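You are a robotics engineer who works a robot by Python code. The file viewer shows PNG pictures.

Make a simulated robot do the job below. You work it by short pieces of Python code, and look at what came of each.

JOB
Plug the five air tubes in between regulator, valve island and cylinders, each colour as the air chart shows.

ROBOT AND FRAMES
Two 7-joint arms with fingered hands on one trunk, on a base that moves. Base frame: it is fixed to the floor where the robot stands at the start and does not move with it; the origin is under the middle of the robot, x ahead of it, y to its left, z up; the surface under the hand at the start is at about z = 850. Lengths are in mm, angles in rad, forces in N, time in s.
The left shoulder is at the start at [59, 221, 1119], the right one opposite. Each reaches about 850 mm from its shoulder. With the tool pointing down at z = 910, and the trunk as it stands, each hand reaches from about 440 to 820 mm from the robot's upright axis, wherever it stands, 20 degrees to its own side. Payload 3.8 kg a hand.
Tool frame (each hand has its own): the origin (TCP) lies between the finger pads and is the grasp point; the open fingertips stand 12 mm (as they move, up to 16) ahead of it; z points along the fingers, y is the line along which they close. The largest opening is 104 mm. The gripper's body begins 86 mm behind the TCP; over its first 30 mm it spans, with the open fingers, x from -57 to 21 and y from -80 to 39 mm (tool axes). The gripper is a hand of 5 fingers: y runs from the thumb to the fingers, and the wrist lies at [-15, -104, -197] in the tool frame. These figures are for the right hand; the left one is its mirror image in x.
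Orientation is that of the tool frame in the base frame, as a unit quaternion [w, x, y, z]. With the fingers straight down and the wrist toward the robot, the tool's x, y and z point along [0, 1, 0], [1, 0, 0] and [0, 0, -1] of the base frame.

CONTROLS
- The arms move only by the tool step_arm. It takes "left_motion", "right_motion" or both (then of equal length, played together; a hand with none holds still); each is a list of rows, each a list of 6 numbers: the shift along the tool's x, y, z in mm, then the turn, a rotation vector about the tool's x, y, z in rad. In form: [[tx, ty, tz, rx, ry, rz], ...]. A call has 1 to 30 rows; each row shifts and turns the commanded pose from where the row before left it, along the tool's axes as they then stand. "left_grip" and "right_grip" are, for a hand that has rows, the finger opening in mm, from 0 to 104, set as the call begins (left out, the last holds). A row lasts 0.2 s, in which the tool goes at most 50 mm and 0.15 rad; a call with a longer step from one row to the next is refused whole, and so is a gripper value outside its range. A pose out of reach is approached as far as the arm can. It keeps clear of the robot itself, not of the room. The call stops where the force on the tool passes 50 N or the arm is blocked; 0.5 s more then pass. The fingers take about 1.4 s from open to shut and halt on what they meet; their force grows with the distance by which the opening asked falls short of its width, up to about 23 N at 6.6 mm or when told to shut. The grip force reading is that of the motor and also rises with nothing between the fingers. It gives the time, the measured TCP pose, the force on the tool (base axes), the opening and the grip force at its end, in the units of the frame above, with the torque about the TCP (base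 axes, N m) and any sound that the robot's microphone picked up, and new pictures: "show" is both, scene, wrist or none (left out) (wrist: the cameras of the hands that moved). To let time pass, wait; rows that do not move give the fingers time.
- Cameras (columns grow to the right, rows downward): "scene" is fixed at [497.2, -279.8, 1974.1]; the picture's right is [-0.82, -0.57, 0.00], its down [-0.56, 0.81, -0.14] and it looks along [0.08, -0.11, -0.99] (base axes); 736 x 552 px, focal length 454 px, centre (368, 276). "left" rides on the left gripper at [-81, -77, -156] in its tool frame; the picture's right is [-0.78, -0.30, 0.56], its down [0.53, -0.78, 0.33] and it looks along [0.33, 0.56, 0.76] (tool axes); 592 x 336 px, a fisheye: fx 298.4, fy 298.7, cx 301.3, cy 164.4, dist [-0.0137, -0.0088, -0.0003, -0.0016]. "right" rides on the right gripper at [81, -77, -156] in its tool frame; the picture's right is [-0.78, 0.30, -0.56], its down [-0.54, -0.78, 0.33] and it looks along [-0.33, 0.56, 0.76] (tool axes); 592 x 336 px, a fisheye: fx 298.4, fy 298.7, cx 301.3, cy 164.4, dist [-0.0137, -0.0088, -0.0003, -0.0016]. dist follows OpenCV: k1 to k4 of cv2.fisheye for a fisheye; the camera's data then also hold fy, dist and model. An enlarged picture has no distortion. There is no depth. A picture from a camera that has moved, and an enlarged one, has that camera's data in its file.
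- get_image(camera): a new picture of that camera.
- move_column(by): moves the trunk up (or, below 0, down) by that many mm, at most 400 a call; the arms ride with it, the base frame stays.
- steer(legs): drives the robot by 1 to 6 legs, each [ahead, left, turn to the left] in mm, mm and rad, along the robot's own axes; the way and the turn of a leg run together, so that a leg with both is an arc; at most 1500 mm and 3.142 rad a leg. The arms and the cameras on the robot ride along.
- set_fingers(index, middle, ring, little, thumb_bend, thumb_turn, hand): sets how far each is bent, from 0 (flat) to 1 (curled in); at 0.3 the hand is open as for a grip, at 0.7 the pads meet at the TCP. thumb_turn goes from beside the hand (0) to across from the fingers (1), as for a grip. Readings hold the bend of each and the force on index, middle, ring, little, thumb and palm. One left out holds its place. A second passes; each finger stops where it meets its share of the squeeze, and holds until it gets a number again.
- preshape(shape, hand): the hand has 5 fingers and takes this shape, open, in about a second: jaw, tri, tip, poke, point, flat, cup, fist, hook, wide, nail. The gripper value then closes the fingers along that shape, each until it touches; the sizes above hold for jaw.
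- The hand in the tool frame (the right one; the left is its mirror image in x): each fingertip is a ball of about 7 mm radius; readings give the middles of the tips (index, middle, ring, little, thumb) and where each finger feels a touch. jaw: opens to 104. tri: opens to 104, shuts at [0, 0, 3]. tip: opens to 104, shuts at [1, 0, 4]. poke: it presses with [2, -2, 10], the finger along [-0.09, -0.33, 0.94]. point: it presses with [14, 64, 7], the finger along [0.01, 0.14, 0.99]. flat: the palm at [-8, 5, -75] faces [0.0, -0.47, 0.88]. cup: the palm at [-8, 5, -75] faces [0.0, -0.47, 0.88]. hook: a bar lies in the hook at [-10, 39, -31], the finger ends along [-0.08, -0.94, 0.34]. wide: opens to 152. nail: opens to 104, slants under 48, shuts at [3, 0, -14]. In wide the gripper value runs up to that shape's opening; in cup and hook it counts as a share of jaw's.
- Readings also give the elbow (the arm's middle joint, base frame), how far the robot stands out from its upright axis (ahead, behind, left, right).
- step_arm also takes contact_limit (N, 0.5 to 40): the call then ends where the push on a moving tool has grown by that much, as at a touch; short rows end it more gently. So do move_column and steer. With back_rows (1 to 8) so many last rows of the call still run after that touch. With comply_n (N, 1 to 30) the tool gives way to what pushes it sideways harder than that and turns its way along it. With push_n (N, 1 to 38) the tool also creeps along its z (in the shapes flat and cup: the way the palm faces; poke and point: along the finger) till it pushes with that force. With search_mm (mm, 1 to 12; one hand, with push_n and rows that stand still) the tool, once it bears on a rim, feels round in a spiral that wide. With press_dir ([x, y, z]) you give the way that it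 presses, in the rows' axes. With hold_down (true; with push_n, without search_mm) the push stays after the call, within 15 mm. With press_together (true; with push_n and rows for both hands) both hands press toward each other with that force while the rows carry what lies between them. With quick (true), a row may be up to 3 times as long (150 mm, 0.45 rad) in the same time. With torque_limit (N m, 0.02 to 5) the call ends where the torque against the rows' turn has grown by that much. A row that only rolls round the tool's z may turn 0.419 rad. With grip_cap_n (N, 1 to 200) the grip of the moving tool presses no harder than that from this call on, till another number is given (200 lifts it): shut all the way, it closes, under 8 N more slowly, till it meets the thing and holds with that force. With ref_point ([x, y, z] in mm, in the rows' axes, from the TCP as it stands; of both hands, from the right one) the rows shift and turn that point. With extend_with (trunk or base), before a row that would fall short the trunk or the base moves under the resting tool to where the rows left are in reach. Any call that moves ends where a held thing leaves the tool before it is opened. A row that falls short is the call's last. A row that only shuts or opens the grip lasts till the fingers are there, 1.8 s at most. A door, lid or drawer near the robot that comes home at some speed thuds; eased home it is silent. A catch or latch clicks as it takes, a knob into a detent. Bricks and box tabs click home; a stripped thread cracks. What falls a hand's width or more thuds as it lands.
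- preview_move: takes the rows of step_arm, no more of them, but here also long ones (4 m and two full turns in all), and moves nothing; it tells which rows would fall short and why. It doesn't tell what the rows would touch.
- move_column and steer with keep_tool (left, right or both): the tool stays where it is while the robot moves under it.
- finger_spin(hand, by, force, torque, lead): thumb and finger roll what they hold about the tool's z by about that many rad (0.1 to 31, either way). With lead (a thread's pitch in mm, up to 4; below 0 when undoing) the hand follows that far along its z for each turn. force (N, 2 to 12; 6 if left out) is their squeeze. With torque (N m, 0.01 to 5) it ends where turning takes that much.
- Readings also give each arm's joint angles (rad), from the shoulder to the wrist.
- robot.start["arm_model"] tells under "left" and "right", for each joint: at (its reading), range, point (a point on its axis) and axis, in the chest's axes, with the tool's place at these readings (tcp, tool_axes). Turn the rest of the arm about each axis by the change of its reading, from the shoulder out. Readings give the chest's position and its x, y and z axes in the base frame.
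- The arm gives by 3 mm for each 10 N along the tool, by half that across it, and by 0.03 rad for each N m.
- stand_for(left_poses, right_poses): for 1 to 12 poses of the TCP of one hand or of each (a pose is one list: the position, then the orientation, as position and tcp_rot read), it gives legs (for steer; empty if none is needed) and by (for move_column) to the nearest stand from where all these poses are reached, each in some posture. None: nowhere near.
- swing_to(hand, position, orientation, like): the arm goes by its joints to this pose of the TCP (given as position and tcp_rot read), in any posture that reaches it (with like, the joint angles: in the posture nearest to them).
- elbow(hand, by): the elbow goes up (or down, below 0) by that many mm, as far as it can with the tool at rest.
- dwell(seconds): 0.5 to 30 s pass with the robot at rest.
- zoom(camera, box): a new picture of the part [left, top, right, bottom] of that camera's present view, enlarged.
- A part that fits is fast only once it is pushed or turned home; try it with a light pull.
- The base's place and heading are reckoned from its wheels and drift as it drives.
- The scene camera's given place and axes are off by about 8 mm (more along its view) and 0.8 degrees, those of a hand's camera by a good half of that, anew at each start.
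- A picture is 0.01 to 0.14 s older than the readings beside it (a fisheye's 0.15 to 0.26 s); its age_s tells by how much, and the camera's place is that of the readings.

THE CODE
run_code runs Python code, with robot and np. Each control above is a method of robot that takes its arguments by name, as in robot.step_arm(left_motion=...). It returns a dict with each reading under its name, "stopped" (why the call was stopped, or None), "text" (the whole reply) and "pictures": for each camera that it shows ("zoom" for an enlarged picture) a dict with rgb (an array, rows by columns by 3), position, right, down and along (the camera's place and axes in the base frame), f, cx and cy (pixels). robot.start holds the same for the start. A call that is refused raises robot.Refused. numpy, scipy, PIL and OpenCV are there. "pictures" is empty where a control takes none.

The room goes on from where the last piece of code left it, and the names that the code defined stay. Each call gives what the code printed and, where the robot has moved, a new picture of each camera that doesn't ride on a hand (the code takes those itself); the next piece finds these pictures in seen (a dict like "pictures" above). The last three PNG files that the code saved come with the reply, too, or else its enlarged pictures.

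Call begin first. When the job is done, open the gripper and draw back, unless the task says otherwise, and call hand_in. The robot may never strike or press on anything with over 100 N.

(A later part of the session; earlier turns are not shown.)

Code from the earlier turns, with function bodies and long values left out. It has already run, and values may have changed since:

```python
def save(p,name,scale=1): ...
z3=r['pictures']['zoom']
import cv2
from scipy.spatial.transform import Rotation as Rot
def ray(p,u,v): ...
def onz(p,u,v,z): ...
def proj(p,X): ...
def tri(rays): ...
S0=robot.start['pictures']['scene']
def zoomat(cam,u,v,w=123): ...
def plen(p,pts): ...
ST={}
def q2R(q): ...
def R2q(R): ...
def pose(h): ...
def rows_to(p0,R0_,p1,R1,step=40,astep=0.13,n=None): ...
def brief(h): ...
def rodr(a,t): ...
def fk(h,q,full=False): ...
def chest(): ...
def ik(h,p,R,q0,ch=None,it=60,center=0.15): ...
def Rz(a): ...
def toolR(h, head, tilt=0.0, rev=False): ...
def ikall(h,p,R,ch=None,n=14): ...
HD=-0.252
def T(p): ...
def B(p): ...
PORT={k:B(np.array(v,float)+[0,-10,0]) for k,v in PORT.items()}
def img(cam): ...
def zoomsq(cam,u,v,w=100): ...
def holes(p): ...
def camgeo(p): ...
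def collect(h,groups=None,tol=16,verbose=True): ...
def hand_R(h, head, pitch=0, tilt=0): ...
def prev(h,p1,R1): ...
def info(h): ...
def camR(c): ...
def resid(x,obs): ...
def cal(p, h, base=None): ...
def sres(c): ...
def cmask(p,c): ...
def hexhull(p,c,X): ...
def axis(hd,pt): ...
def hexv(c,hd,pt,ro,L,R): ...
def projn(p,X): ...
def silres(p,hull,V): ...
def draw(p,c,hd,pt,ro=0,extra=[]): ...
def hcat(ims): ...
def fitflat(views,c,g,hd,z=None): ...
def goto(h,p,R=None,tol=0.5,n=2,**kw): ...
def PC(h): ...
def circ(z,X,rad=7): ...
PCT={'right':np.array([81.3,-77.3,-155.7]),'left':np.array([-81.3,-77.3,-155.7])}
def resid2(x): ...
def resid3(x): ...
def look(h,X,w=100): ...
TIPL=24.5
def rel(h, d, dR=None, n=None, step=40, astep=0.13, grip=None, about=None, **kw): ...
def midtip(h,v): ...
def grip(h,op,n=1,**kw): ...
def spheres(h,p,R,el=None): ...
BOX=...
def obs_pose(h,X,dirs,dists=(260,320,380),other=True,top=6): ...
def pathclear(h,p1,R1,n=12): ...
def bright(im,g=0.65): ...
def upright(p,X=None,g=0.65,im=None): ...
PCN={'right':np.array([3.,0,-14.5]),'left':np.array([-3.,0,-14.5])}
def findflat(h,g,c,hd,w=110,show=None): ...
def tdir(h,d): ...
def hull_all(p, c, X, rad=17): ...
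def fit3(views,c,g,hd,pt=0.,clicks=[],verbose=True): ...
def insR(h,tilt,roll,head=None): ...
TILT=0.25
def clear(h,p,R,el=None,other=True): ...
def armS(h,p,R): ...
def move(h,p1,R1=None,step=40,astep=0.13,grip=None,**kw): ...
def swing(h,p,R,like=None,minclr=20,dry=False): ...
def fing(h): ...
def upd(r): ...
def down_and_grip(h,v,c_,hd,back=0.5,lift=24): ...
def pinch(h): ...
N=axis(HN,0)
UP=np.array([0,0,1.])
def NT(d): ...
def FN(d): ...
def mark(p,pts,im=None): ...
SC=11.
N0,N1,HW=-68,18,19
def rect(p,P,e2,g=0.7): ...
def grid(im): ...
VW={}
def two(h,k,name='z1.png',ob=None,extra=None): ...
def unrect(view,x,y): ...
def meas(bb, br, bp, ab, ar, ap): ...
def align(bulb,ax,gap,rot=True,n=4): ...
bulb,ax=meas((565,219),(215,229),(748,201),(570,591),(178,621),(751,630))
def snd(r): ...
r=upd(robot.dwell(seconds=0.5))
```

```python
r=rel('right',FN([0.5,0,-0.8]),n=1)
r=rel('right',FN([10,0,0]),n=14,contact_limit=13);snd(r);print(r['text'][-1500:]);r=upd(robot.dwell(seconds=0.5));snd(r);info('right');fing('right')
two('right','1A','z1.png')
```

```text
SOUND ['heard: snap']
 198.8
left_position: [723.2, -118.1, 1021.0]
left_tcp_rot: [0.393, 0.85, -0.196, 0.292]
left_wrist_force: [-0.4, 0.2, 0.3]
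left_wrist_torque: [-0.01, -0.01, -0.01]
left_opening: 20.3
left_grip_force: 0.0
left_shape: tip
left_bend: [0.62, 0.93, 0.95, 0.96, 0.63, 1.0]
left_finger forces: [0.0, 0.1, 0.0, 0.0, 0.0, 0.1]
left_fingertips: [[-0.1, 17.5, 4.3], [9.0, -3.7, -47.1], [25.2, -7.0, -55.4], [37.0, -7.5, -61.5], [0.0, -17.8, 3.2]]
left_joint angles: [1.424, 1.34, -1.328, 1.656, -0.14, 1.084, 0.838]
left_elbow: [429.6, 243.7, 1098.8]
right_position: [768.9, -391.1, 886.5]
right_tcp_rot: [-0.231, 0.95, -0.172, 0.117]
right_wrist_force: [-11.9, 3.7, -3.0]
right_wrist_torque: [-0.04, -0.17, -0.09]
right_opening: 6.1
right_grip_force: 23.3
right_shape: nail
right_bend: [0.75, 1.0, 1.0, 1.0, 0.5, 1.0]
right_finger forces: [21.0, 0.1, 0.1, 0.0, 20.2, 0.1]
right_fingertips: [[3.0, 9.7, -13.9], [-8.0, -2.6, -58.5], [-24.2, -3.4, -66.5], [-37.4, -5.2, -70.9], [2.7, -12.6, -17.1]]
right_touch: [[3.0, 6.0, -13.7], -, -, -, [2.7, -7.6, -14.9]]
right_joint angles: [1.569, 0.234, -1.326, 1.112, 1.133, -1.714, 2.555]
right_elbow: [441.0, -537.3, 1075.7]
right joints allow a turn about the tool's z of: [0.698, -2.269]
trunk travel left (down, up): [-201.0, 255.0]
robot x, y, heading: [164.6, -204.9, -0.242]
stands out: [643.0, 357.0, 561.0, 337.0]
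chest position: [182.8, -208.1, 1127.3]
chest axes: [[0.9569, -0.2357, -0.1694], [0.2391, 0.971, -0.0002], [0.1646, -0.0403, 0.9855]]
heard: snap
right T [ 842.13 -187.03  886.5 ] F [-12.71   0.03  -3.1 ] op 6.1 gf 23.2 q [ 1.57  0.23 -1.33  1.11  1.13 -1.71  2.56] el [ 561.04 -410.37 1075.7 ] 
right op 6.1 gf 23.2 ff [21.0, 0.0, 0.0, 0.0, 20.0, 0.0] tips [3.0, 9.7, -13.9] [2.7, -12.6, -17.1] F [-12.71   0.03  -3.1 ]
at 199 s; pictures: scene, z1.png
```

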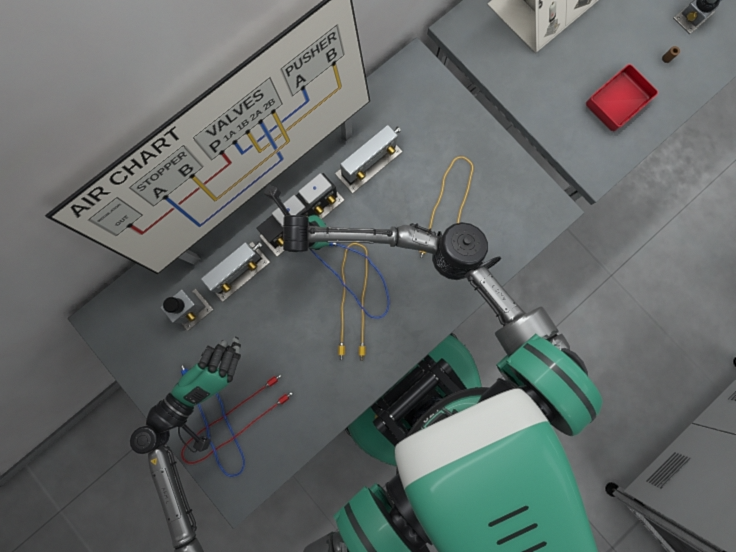

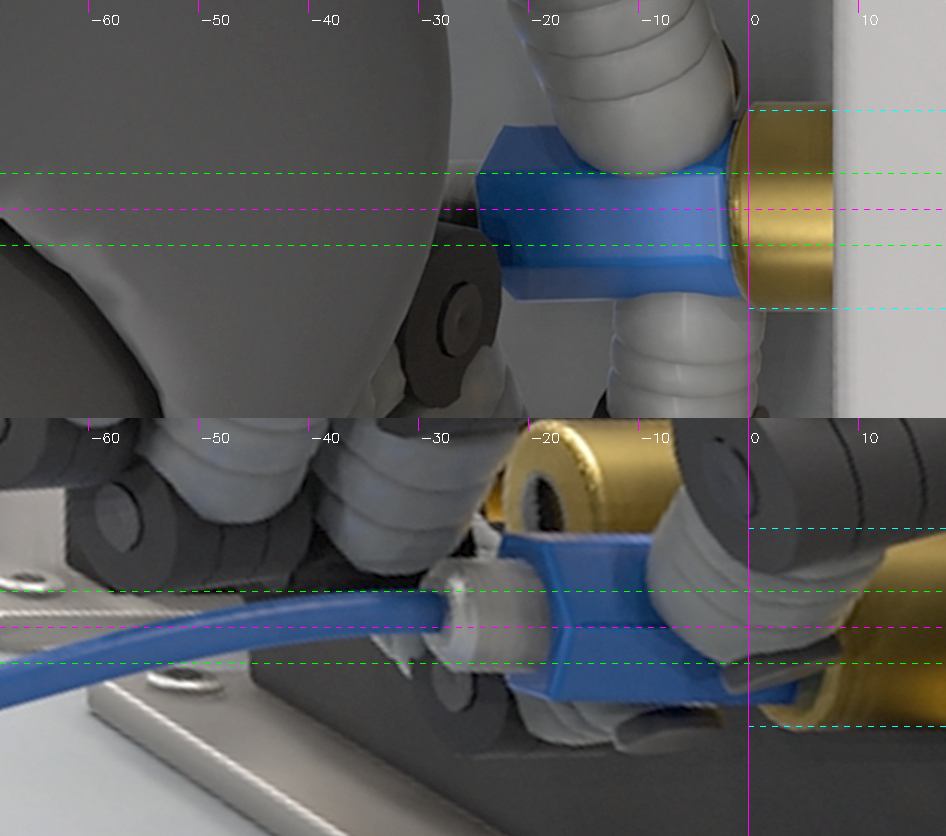

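```python
def mf(h):
    r=upd(robot.dwell(seconds=0.6));snd(r);f=NT(np.array(ST.get(h+'_mean force',ST[h+'_wrist_force'])));print('force',f,'pos',NT(pinch(h)-PORT[VW['k']]));return f
def tug(h):
    f=mf(h)
    for i in range(10):
        if f[0]>3:break
        r=rel(h,FN([-1.5 if f[0]<-4 else -1.0,0,0]),n=1);snd(r);f=mf(h)
    return f
tug('right');two('right','1A','z1.png')
```

```text
force [-12.51   0.36  -2.94] pos [-6.79  0.26 -0.59]
force [-9.49  1.03 -0.65] pos [-7.09  0.29 -0.79]
force [-6.83  1.52 -2.12] pos [-7.33 -0.81 -0.09]
force [-4.44  1.06 -0.54] pos [-7.55 -0.78 -0.3 ]
force [-1.12  2.49  0.74] pos [-7.87 -0.33 -2.18]
force [ 2.03  3.48 -0.82] pos [-8.31 -0.55 -2.08]
force [ 2.04  3.22 -0.53] pos [-8.31 -0.55 -2.08]
force [ 5.17  3.98 -0.71] pos [-8.84 -1.31  0.22]
at 208 s; pictures: scene, z1.png
```

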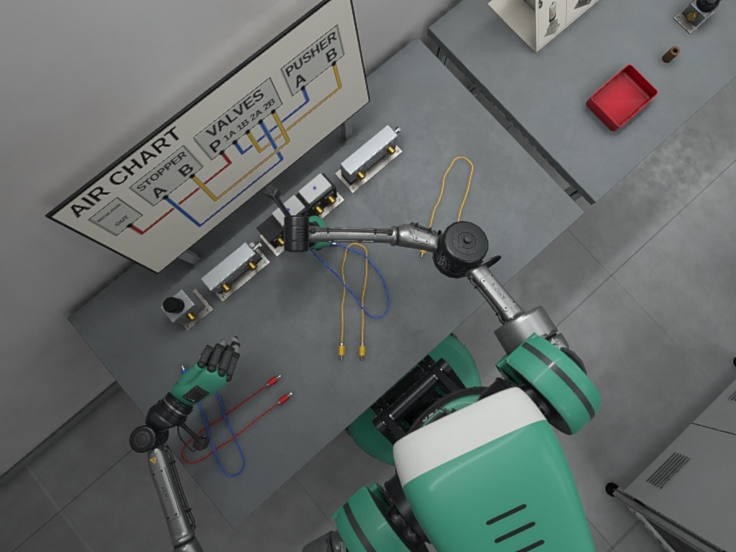

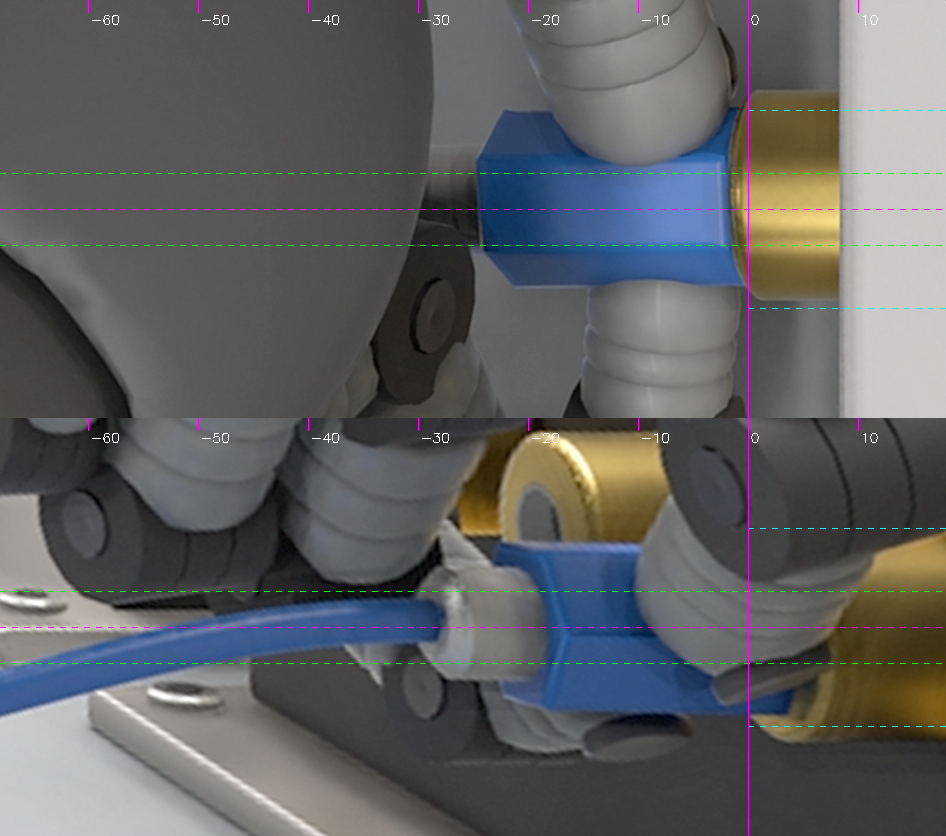

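```python
def release(h,op=27):
    rel(h,FN([1.5,0,0]),n=1)
    r=grip(h,op,n=1,grip_cap_n=200);snd(r);fing(h)
    R=pose(h)[1];pd=-R[:,2];pd=pd-N*(pd@N);pd/=np.linalg.norm(pd)
    r=rel(h,pd*22-N*5,n=6,contact_limit=5);snd(r)
    if not r['stopped']: r=rel(h,pd*25-N*35+UP*15,n=4);snd(r)
    upd(robot.dwell(seconds=0.5));info(h)
release('right')
a=look('left',PORT['1A']-N*30,90);b=look('right',PORT['1A']-N*20,150)
save(hcat([upright(a),bright(b['rgb']),b['full']]),'z1.png')
```

```text
right op 28.6 gf 0.1 ff [0.0, 0.1, 0.0, 0.0, 0.0, 0.0] tips [2.1, 20.8, -12.6] [1.6, -21.5, -15.5] F [ 0.22 -0.46  0.1 ]
right T [ 800.05 -211.29  942.5 ] F [-0.37  0.63  0.  ] op 27.3 gf 0.0 q [ 1.61  0.39 -1.26  1.41  1.21 -1.87  2.66] el [ 551.05 -458.58 1092.9 ]
at 213 s; pictures: scene, z1.png
```

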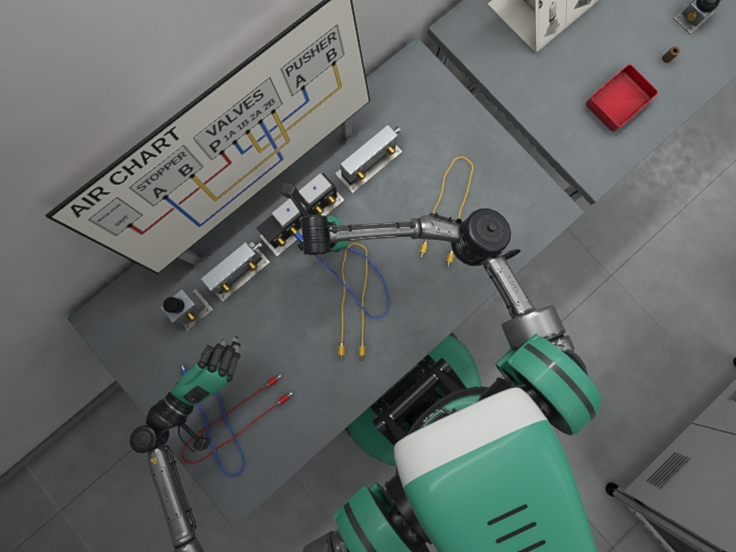

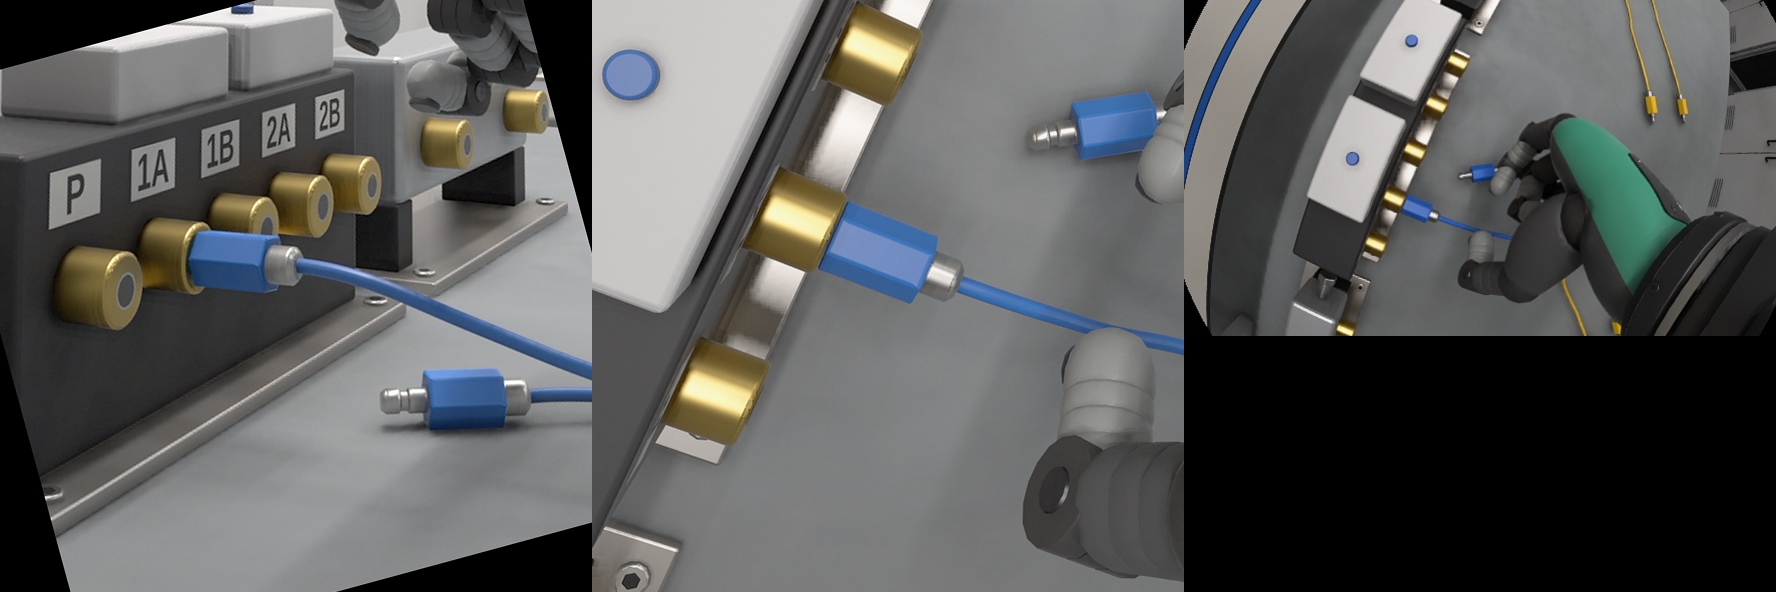

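```python
move('right',B([700,-470,1000]),hand_R('right',-0.3,0.2));info('right')
def topview(u0=400,u1=900,v0=-800,v1=350,z=856,name='z1.png',sc=1.5,pts=[]):
    C=np.array([B([u,v,z]) for u in(u0,u1) for v in(v0,v1)]);uv=projn(cal(S0,'scene'),C)
    l,t=np.maximum(uv.min(0),0);r_,b_=np.minimum(uv.max(0),[736,552])
    p=cal(robot.zoom(camera='scene',box=[int(l),int(t),int(r_),int(b_)])['pictures']['zoom'],'scene')
    us=u1-np.arange(int((u1-u0)*sc))/sc;vs=v1-np.arange(int((v1-v0)*sc))/sc
    X=np.stack(np.broadcast_arrays(us[:,None],vs[None,:],z),-1).reshape(-1,3)@Rz(HD).T
    uv=projn(p,X).reshape(len(us),len(vs),2).astype(np.float32);im=bright(cv2.remap(p['rgb'],uv[...,0],uv[...,1],cv2.INTER_CUBIC),0.8)
    st=100 if u1-u0>350 else 50
    for u in range(-(-u0//st)*st,u1,st):
        y=int((u1-u)*sc);cv2.putText(im,str(u),(2,y+4),0,0.45,(255,255,255),1)
        for v in range(-(-v0//st)*st,v1,st):cv2.drawMarker(im,(int((v1-v)*sc),y),(255,255,255),cv2.MARKER_CROSS,5,1)
    for v in range(-(-v0//st)*st,v1,st):cv2.putText(im,str(v),(int((v1-v)*sc)-12,im.shape[0]-5),0,0.45,(255,255,255),1)
    for X in pts:
        t_=T(X);cv2.circle(im,(int((v1-t_[1])*sc),int((u1-t_[0])*sc)),4,(255,0,255),1)
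    save(im,name)
topview(550,900,-500,-50,sc=2.5)
```

```text
right T [ 699.96 -471.46 1002.9 ] F [0.16 0.97 0.1 ] op 27.3 gf 0.1 q [ 1.74  1.54 -1.38  2.33  0.96 -1.29  1.18] el [ 311.03 -668.98 1128.7 ]
at 216 s; pictures: scene, z1.png
```

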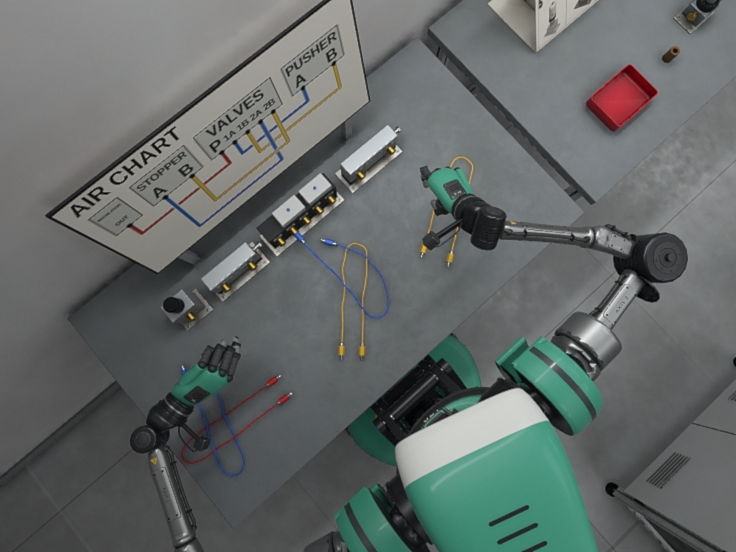

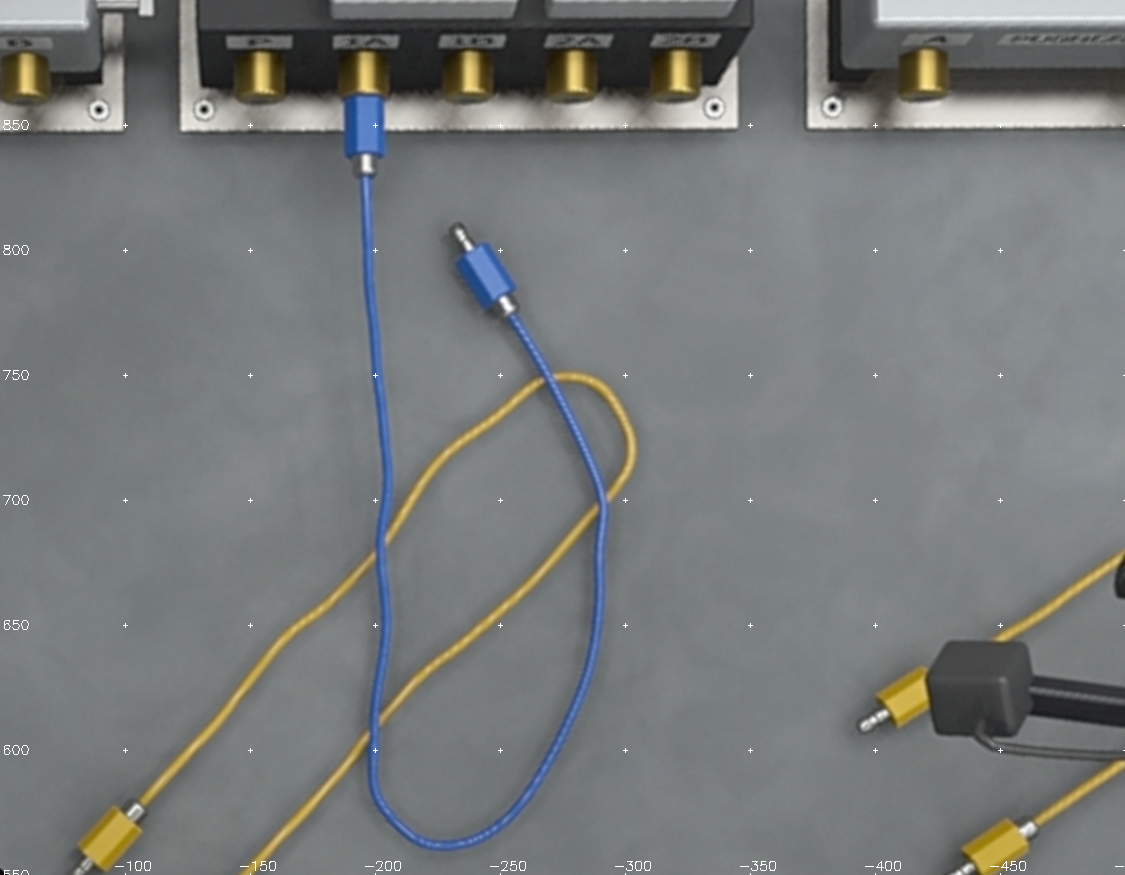

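```python
PCT_={'right':np.array([0.5,0,3.5]),'left':np.array([-0.5,0,3.5])}
def hover(h,c,col,hd,pc,op=26,z1=70,z2=17,tilt=None):
    R=toolR(h,hd,TILT if tilt is None else tilt);p=c-R@pc
    t=prev(h,p+[0,0,z1],R)['text']
    if not t.startswith('every'):print(t[:400]);return None
    move(h,p+[0,0,z1],R,grip=op);move(h,p+[0,0,z2],R);upd(robot.dwell(seconds=0.5));info(h)
    c_,h_,res,v=findflat(h,c,col,hd);print('mid-plug',T(midtip(h,v)-c_),'dhd %.3f'%(h_-hd));return c_,h_,res,v
cb3,hb3,res,vs2=findflat('scene',B([788,-243,857]),'b',HD+0.5,70)
upd(robot.preshape(shape='tip',hand='right'))
c_,h_,res,v=hover('right',cb3,'b',hb3,PCT_['right'],op=27)
save(hcat([bright(v['ov']),v['full']]),'z1.png')
```

```text
scene plug [ 789.06 -244.08  857.  ] hd 0.561 roll 0.09 res 0.16
right T [ 787.14 -244.56  876.1 ] F [ 0.2  -0.77  0.3 ] op 27.5 gf 0.1 q [ 1.55  0.5  -1.5   1.72  0.75 -1.78  2.25] el [ 536.3  -489.95 1070.  ] 
right plug [ 790.57 -245.55  857.  ] hd 0.568 roll 0.01 res 0.10
mid-plug [-2.86  1.53 16.37] dhd 0.007
at 220 s; pictures: scene, z1.png
```

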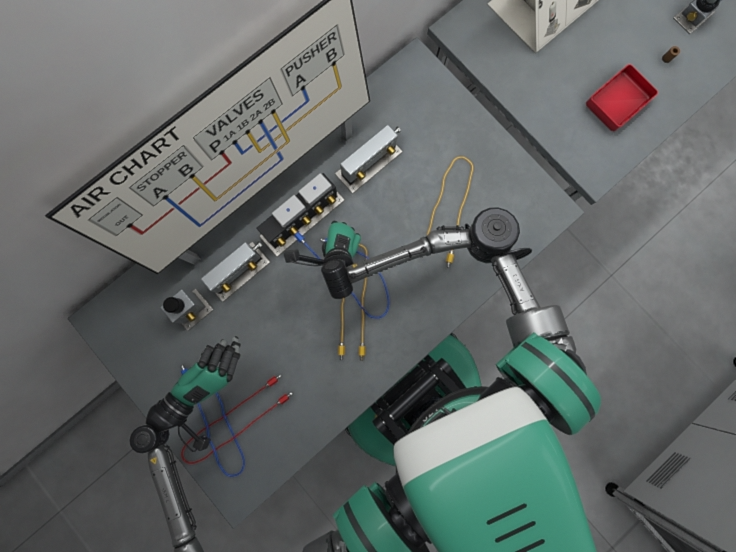

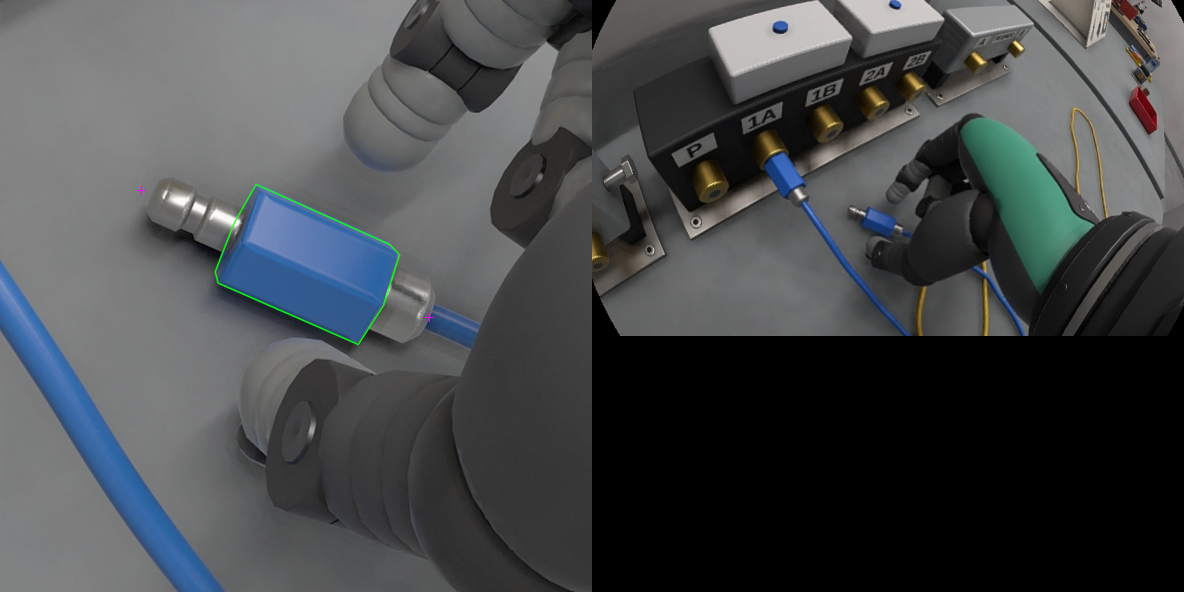

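```python
def light_grip(h,v,c_,hd,cap=4,lift=10):
    d=c_-midtip(h,v);dz=d[2];d[2]=0
    rel(h,d+[0,0,dz+9],n=3)
    r=rel(h,[0,0,-14],n=10,contact_limit=2.5);upd(robot.dwell(seconds=0.5));fing(h);print(' touch',ST.get(h+'_touch'),'z',pose(h)[0][2])
    r=grip(h,0,n=1,grip_cap_n=cap,push_n=3,press_dir=tdir(h,[0,0,-1]));fing(h)
    r=rel(h,[0,0,lift],n=3);upd(robot.dwell(seconds=0.5));fing(h);print(' touch',ST.get(h+'_touch'))
light_grip('right',v,c_,h_,lift=14)
b1=look('right',pose('right')[0],100);a=look('left',pose('right')[0],50)
save(hcat([bright(b1['rgb']),upright(a)]),'z1.png')
```

```text
STOPPED stopped in row 8 (right hand): the force on the tool changed by as much as was asked; the commanded pose now lies on the row's line, as far along as the tool got
right op 27.7 gf 0.1 ff [0.0, 0.0, 0.0, 0.0, 1.4, 0.0] tips [0.5, 20.8, 4.0] [-0.9, -20.8, 2.8] F [0.1  0.02 1.5 ]
 touch [None, None, None, None, [-5.6, -23.0, 10.7]] z 861.4
right op 9.2 gf 4.5 ff [4.3, 0.0, 0.0, 0.0, 5.2, 0.1] tips [0.2, 12.9, 4.5] [-0.6, -12.8, 3.0] F [-0.    0.41  2.3 ]
STOPPED stopped in row 3 (right hand): the held thing left the tool; the commanded pose is now the measured one
right op 0.1 gf 3.9 ff [0.0, 0.1, 0.0, 0.0, 0.1, 0.0] tips [0.3, 5.8, 4.2] [-0.7, -4.4, 2.8] F [-0.17 -0.15  0.8 ]
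 touch None
at 227 s; pictures: scene, z1.png
```

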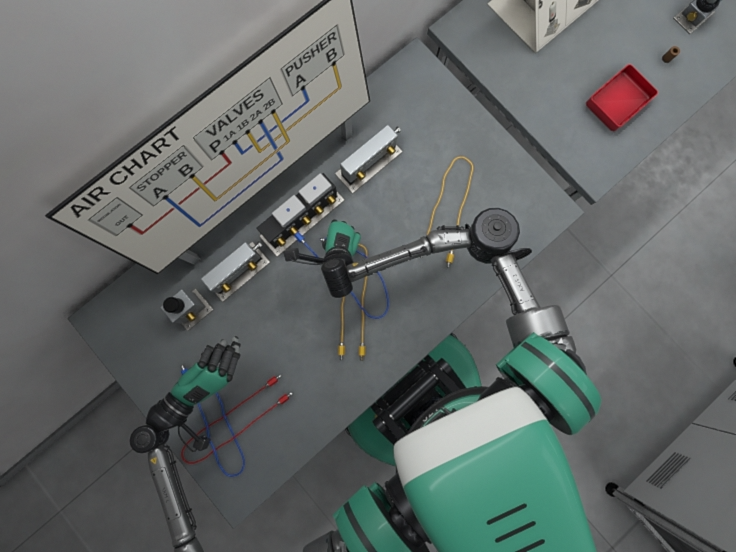

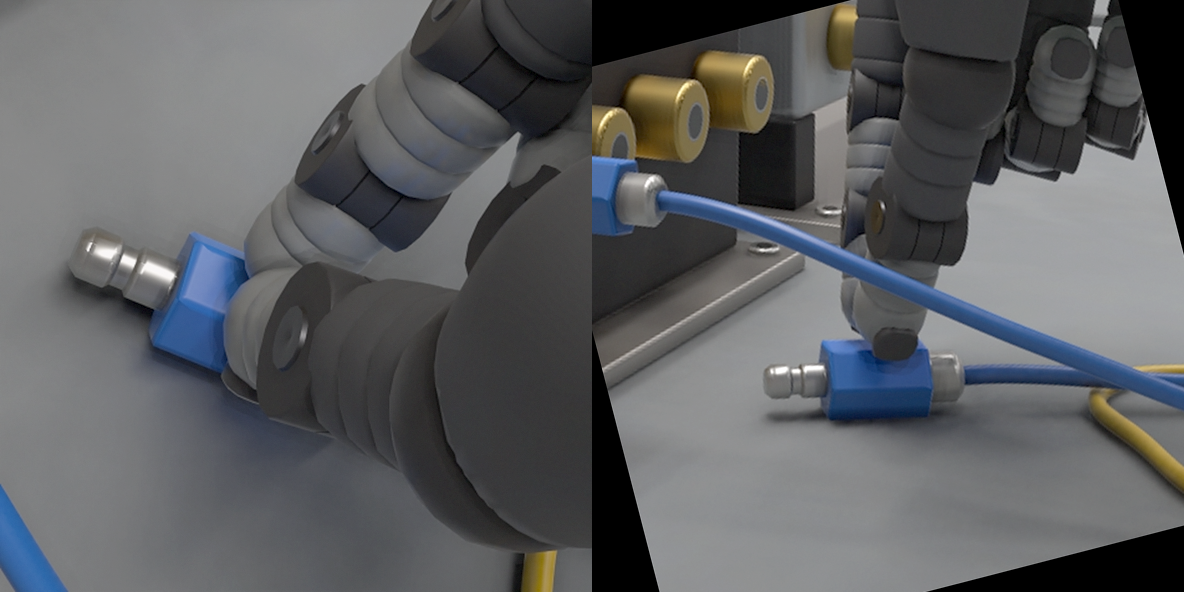

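```python
def slide(h,col,g,hd,d,dhd=0.,op=15):
    grip(h,27,grip_cap_n=3);upd(robot.dwell(seconds=0.5))
    c_,h_,res,v=findflat(h,g,col,hd)
    if res>0.6:print('bad fit');return
    e=c_-midtip(h,v);dz=e[2];e[2]=0;rel(h,e+[0,0,dz+8],n=3)
    r=rel(h,[0,0,-12],n=10,contact_limit=2);rel(h,[0,0,1.2],n=1)
    grip(h,op,grip_cap_n=3);fing(h)
    r=rel(h,d,Rz(dhd),step=8,about=PCT_[h],contact_limit=6);fing(h)
    grip(h,27,grip_cap_n=200);rel(h,[0,0,17],n=3);upd(robot.dwell(seconds=0.5))
    return findflat(h,c_+d,col,h_+dhd)
rel('right',[0,0,4],n=1)
c_,h_,res,v=slide('right','b',c_,h_,B([-8,-95,0]),-0.2)
save(hcat([bright(v['ov']),v['full']]),'z1.png')
```

```text
right plug [ 791.55 -244.77  857.  ] hd 0.601 roll 0.04 res 0.22
STOPPED stopped in row 7 (right hand): the force on the tool changed by as much as was asked; the commanded pose now lies on the row's line, as far along as the tool got
right op 16.2 gf 0.0 ff [0.5, 0.0, 0.1, 0.0, 0.7, 0.0] tips [1.2, 11.3, 2.6] [-0.4, -13.8, 2.2] F [-0.14 -0.24  0.9 ]
right op 16.6 gf 0.1 ff [0.1, 0.0, 0.0, 0.0, 0.0, 0.0] tips [1.2, 15.5, 3.9] [-0.2, -16.1, 3.3] F [ 0.85  0.32 -0.2 ]
right plug [ 804.87 -344.6   857.  ] hd -0.342 roll 0.03 res 0.19
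at 240 s; pictures: scene, z1.png
```

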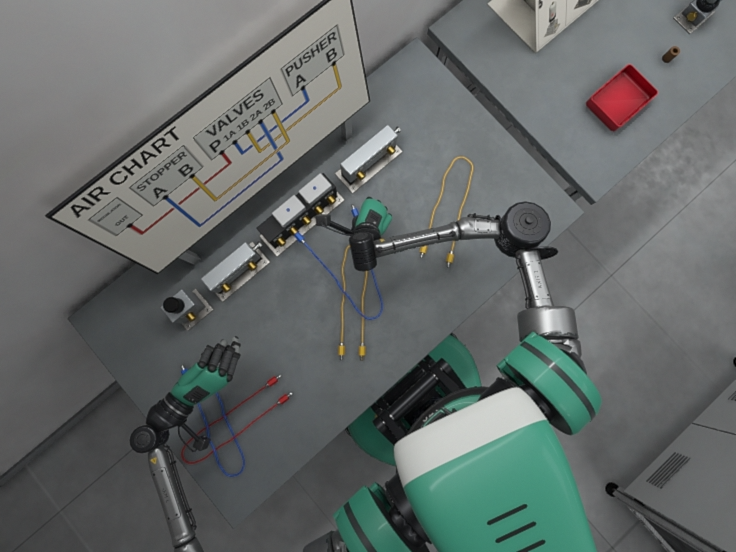

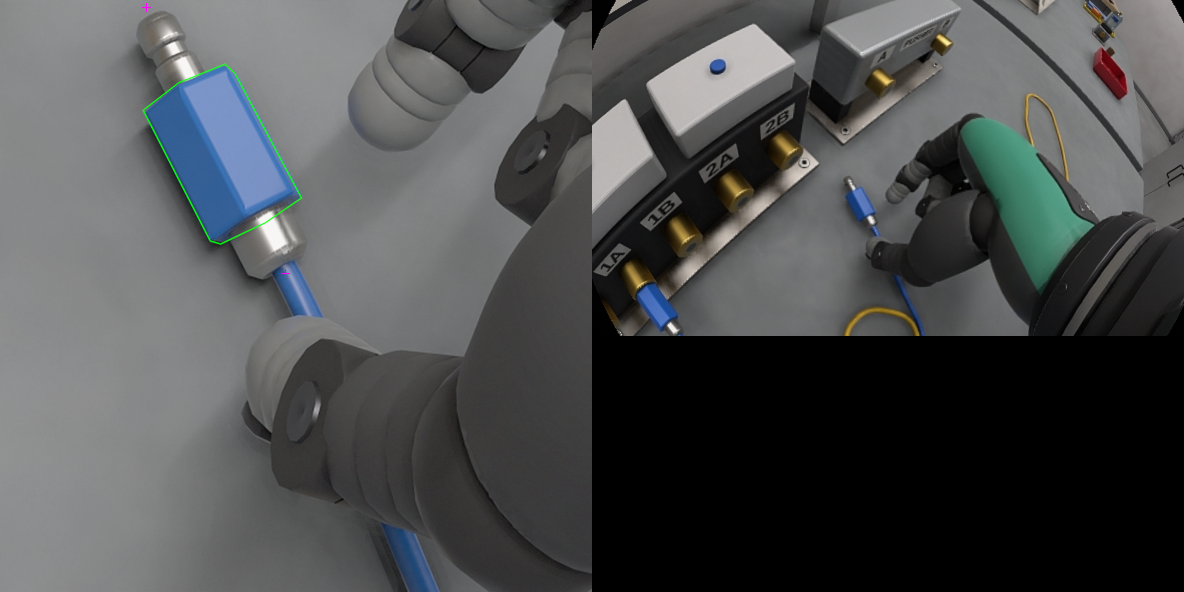

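```python
pf=img('right');pfc=cal(pf,'right')
bt,e=tri([ray(pfc,125,66),ray(cal(z3,'scene'),156,367)]);bt2,e2=tri([ray(pfc,125,66),ray(cal(z3,'scene'),264,278)]);print(T(bt),e,T(bt2),e2)
cb3,hb3=c_.copy(),h_
for tilt in(0.25,0.35,0.45):
    R=toolR('right',hb3,tilt);p=cb3-R@PCN['right'];q,e,mg,el=ik('right',p,R,ST['right_joint angles']);print(tilt,q,e,mg,T(el),'cam',T(p+R@PCT['right']),prev('right',p+[0,0,15],R)['text'][:150])
a=look('left',v['position'],110);save(upright(a),'z1.png');print(T(v['position']))
```

```text
[ 847.58 -239.13 1025.56] [np.float64(34.320926063080734), np.float64(34.320926063080506)] [ 886.22 -292.66  964.03] [np.float64(0.02987868107714285), np.float64(0.02987868107707311)]
0.25 [ 1.66  0.38 -1.72  1.25  1.13 -1.92  2.85] 5.693171789579046e-13 0.08597629133173146 [ 554.13 -455.66 1092.64] cam [ 869.39 -285.54 1013.18] every row is in reach
right fingertips at the last pose, as now bent (base frame): [[683.0, -555.0, 853.0], [679.0, -523.0, 901.0], [666.0, -509.0, 90
0.35 [ 1.55  0.41 -1.57  1.33  0.91 -1.99  2.88] 2.51587094326776e-13 0.01753071460219524 [ 547.72 -463.5  1064.7 ] cam [ 854.51 -280.23 1016.49] every row is in reach
right fingertips at the last pose, as now bent (base frame): [[684.0, -556.0, 854.0], [677.0, -522.0, 899.0], [664.0, -508.0, 90
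0.45 [ 1.45  0.43 -1.47  1.39  0.74 -2.01  2.91] 12.633445128068864 0.0 [ 541.18 -467.35 1042.76] cam [ 839.39 -274.84 1018.2 ] every row is in reach
right fingertips at the last pose, as now bent (base frame): [[686.0, -557.0, 854.0], [675.0, -520.0, 896.0], [662.0, -506.0, 89
[ 792.72 -252.52 1061.69]
at 240 s; pictures: scene, z1.png
```

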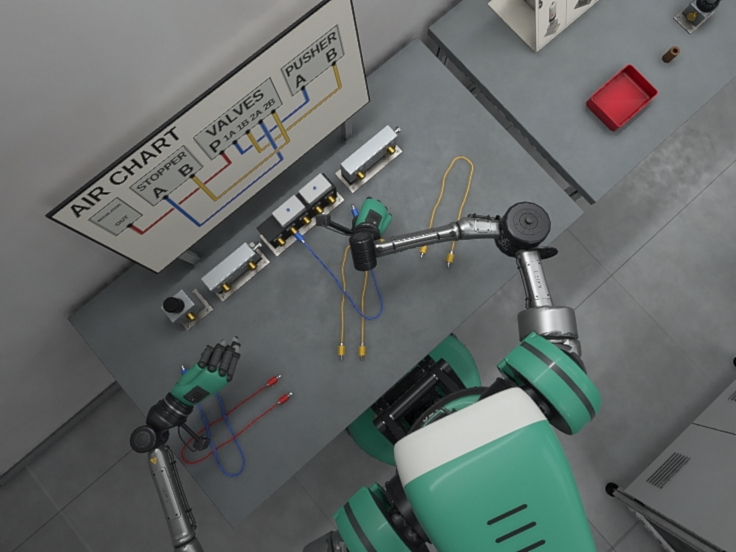

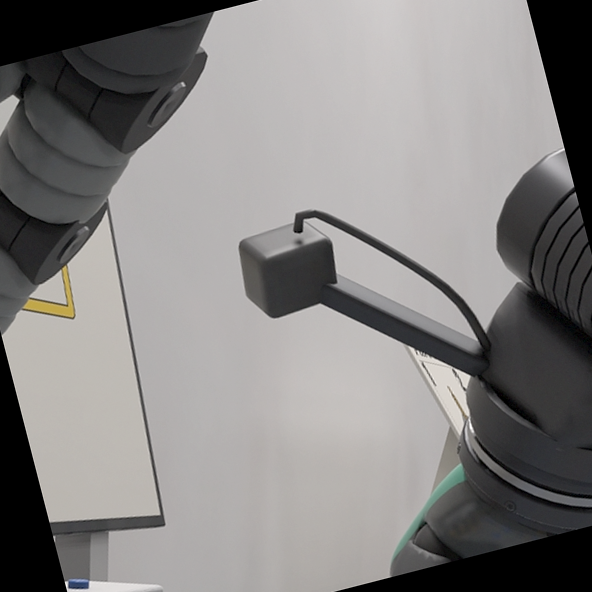

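```python
BOX[2]=([835,-560,850],[960,170,966])
rel('right',[0,0,40],n=2);upd(robot.preshape(shape='nail',hand='right'));grip('right',26)
c_,h_,res,v=hover('right',cb3,'b',hb3,PCN['right'],z1=45)
save(hcat([bright(v['ov']),v['full']]),'z1.png')
```

```text
right T [ 803.63 -343.88  858.4 ] F [ 0.29  0.07 -0.6 ] op 25.9 gf 0.0 q [ 1.66  0.4  -1.67  1.28  1.11 -1.96  2.82] el [ 552.67 -461.27 1093.5 ] 
right plug [ 805.23 -345.02  857.  ] hd -0.311 roll 0.22 res 0.56
mid-plug [-2.16  0.66 16.34] dhd 0.031
at 247 s; pictures: scene, z1.png
```

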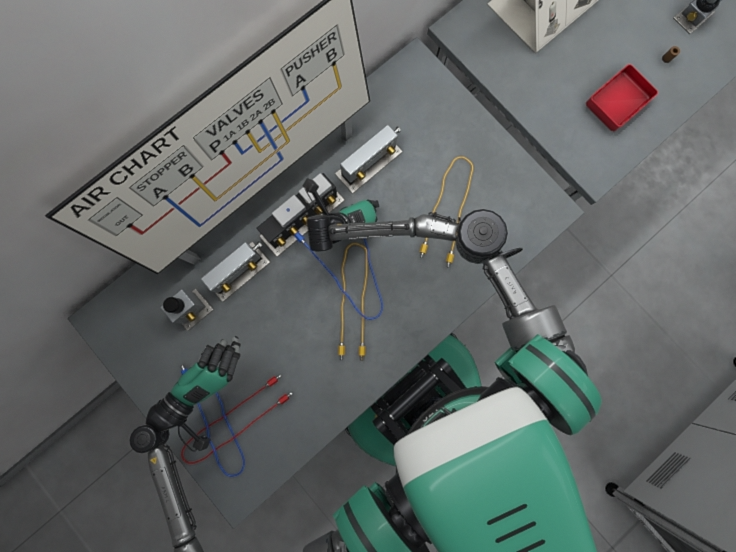

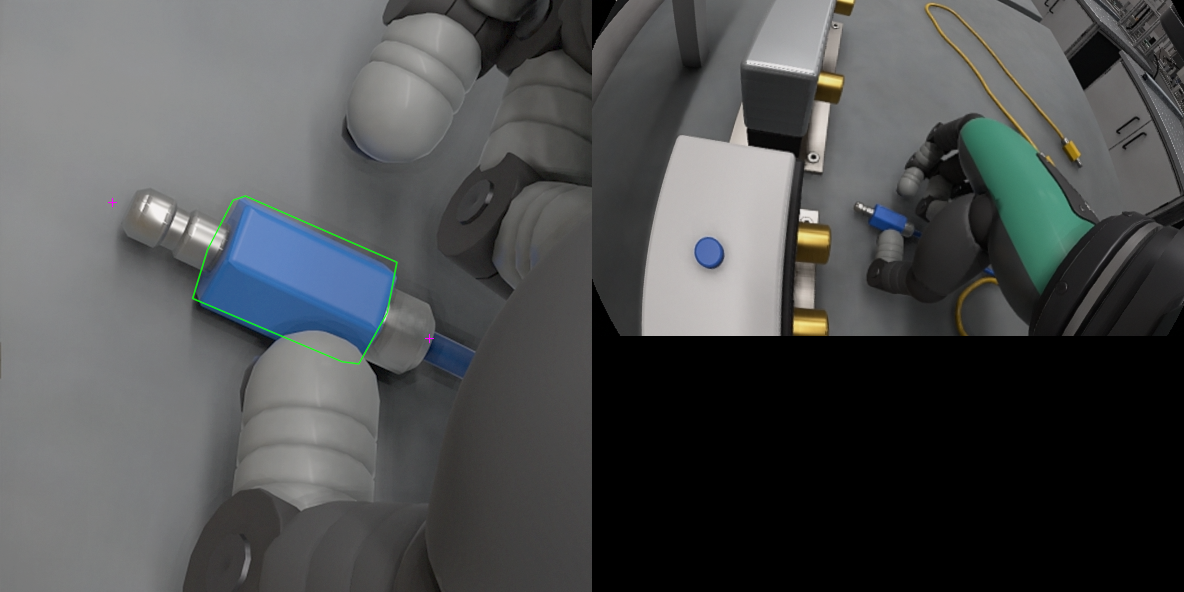

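```python
def held(h): return ST[h+'_finger forces'][0]>2 and ST[h+'_finger forces'][4]>2 and 5<ST[h+'_opening']<13
def to_port(h,k,roll=0.5,gap=12,via=[],tilt=None):
    R=insR(h,TILT+0.05 if tilt is None else tilt,roll);p=PORT[k]-N*(TIPL+gap+1)-R@PCN[h]
    for P_,R_ in via:
        r=move(h,P_,R_,step=15,astep=0.08)
        if r['stopped'] or not held(h):fing(h);return False
    r=move(h,p,R,step=12,astep=0.08);upd(robot.dwell(seconds=1));info(h);fing(h);return held(h)
b0=down_and_grip('right',v,c_,h_,back=2)
if held('right'):
    rel('right',FN([-8,0,20]),n=2)
    if to_port('right','PA'): two('right','PA')
```

```text
STOPPED stopped in row 9 (right hand): the force on the tool changed by as much as was asked; the commanded pose now lies on the row's line, as far along as the tool got
right op 26.5 gf 0.0 ff [0.1, 0.0, 0.1, 0.1, 1.8, 0.1] tips [2.5, 19.4, -14.2] [2.1, -20.7, -15.6] F [-1.07  0.14  2.  ]
 touch [None, None, None, None, [-2.0, -23.6, -6.8]] z 843.7
right op 11.0 gf 4.8 ff [7.7, 0.0, 0.1, 0.0, 6.1, 0.0] tips [2.4, 11.4, -13.7] [3.2, -13.4, -15.3] F [ 0.73 -0.43  4.  ]
right op 7.7 gf 10.5 ff [11.1, 0.1, 0.0, 0.0, 11.2, 0.0] tips [2.5, 9.3, -14.8] [1.7, -14.0, -14.0] F [0.97 0.25 0.8 ]
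 touch [[2.7, 5.5, -14.2], None, None, None, [1.8, -9.1, -13.3]]
right T [ 813.89 -402.99  886.4 ] F [-0.36 -1.02 -0.5 ] op 7.7 gf 10.1 q [ 1.61  0.93 -1.47  1.63  1.21 -1.5   2.45] el [ 470.37 -589.23 1101.8 ] 
right op 7.7 gf 10.1 ff [11.0, 0.0, 0.0, 0.1, 10.9, 0.0] tips [2.5, 9.3, -14.8] [1.7, -14.0, -14.0] F [-0.36 -1.02 -0.5 ]
at 259 s; pictures: scene, z1.png
```

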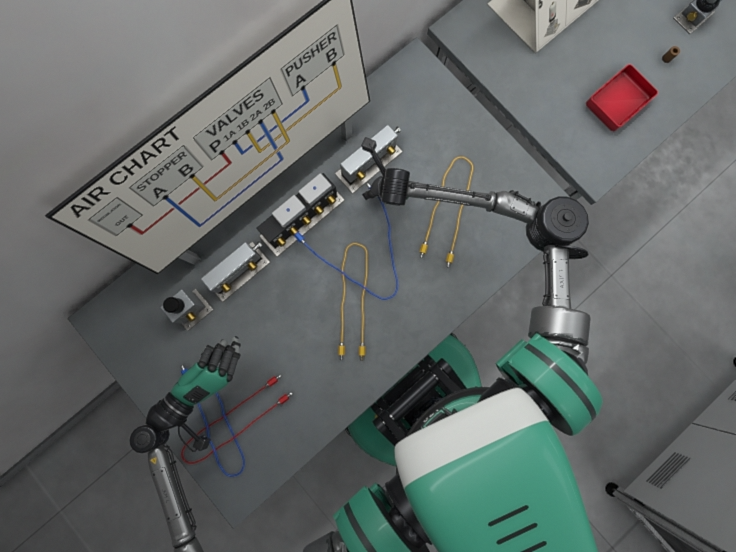

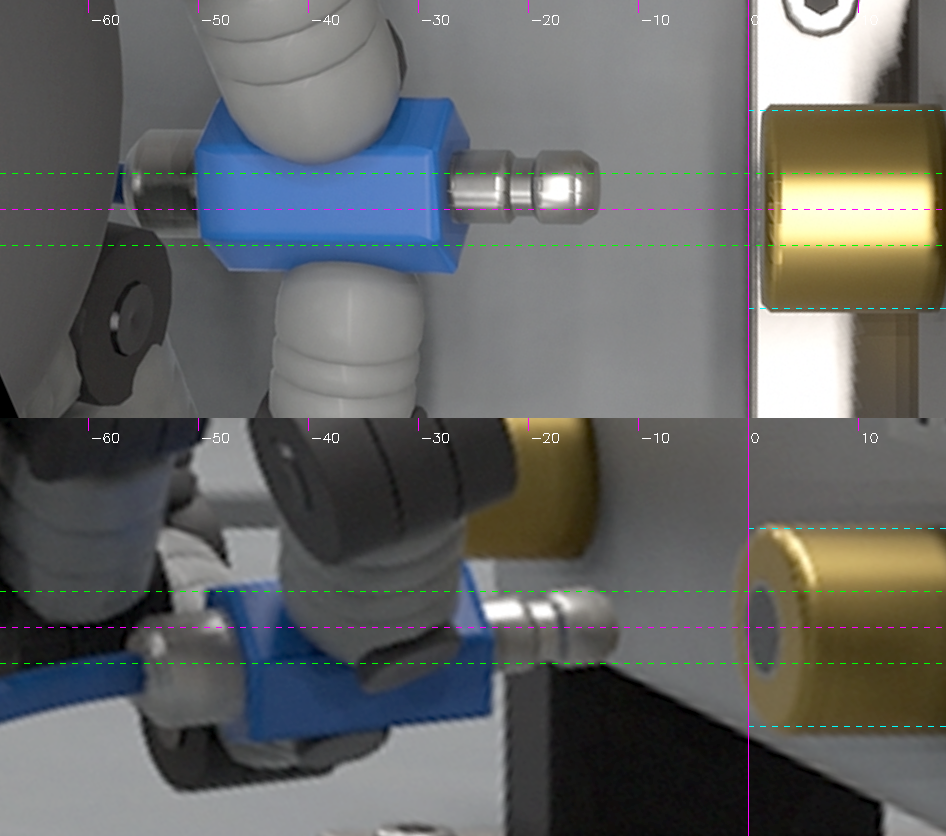

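```python
bulb,ax=meas((565,187),(160,183),(762,208),(585,625),(190,668),(763,630))
align(bulb,ax,3);info('right');two('right','PA')
```

```text
bulb [-17.39   2.02   0.85] miss 0.49 axis [99.44 -1.62 10.49]
right T [ 823.24 -404.82  887.7 ] F [ 0.94  0.35 -0.3 ] op 7.7 gf 9.8 q [ 1.67  0.84 -1.5   1.46  1.31 -1.56  2.34] el [ 491.36 -572.05 1104.7 ]
at 261 s; pictures: scene, z1.png
```

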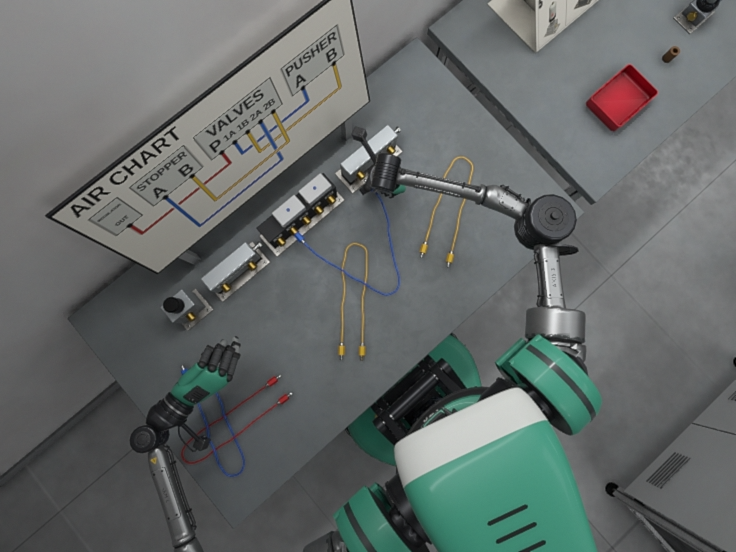

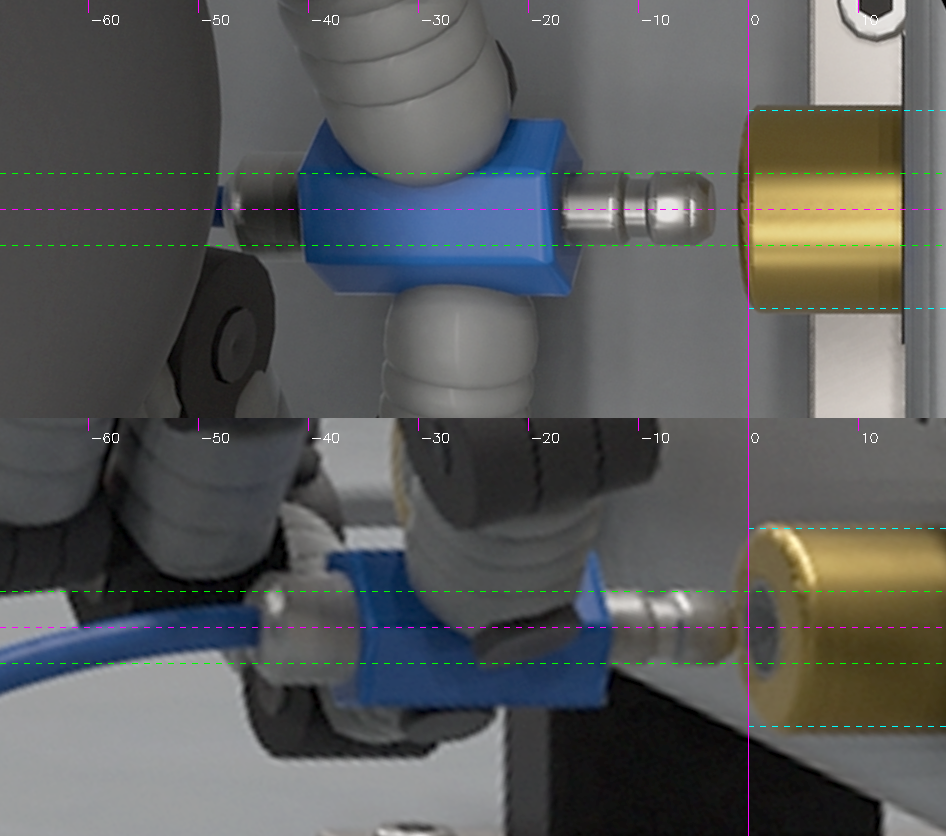

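```python
def enter(h,d=7):
    r=rel(h,FN([d,0,0]),n=7,contact_limit=4);snd(r);return mf(h)
def home(h,d=17,lim=14):
    r=rel(h,FN([d,0,0]),n=int(d*1.3),contact_limit=lim);snd(r);f=mf(h);fing(h);return 'snap' in r['text']
f=enter('right');two('right','PA','z1.png')
if np.linalg.norm(f)<3.5:
    ok=home('right');two('right','PA','z2.png')
```

```text
force [-2.16  0.37 -0.37] pos [-19.45  -2.87   2.8 ]
SOUND ['heard: snap']
force [-13.27   1.08  -0.54] pos [-6.86 -1.65  0.4 ]
right op 6.8 gf 23.2 ff [21.8, 0.1, 0.0, 0.0, 22.0, 0.1] tips [3.1, 9.9, -12.9] [0.8, -12.8, -15.7] F [-12.62   0.88  -0.8 ]
at 269 s; pictures: scene, z1.png, z2.png
```

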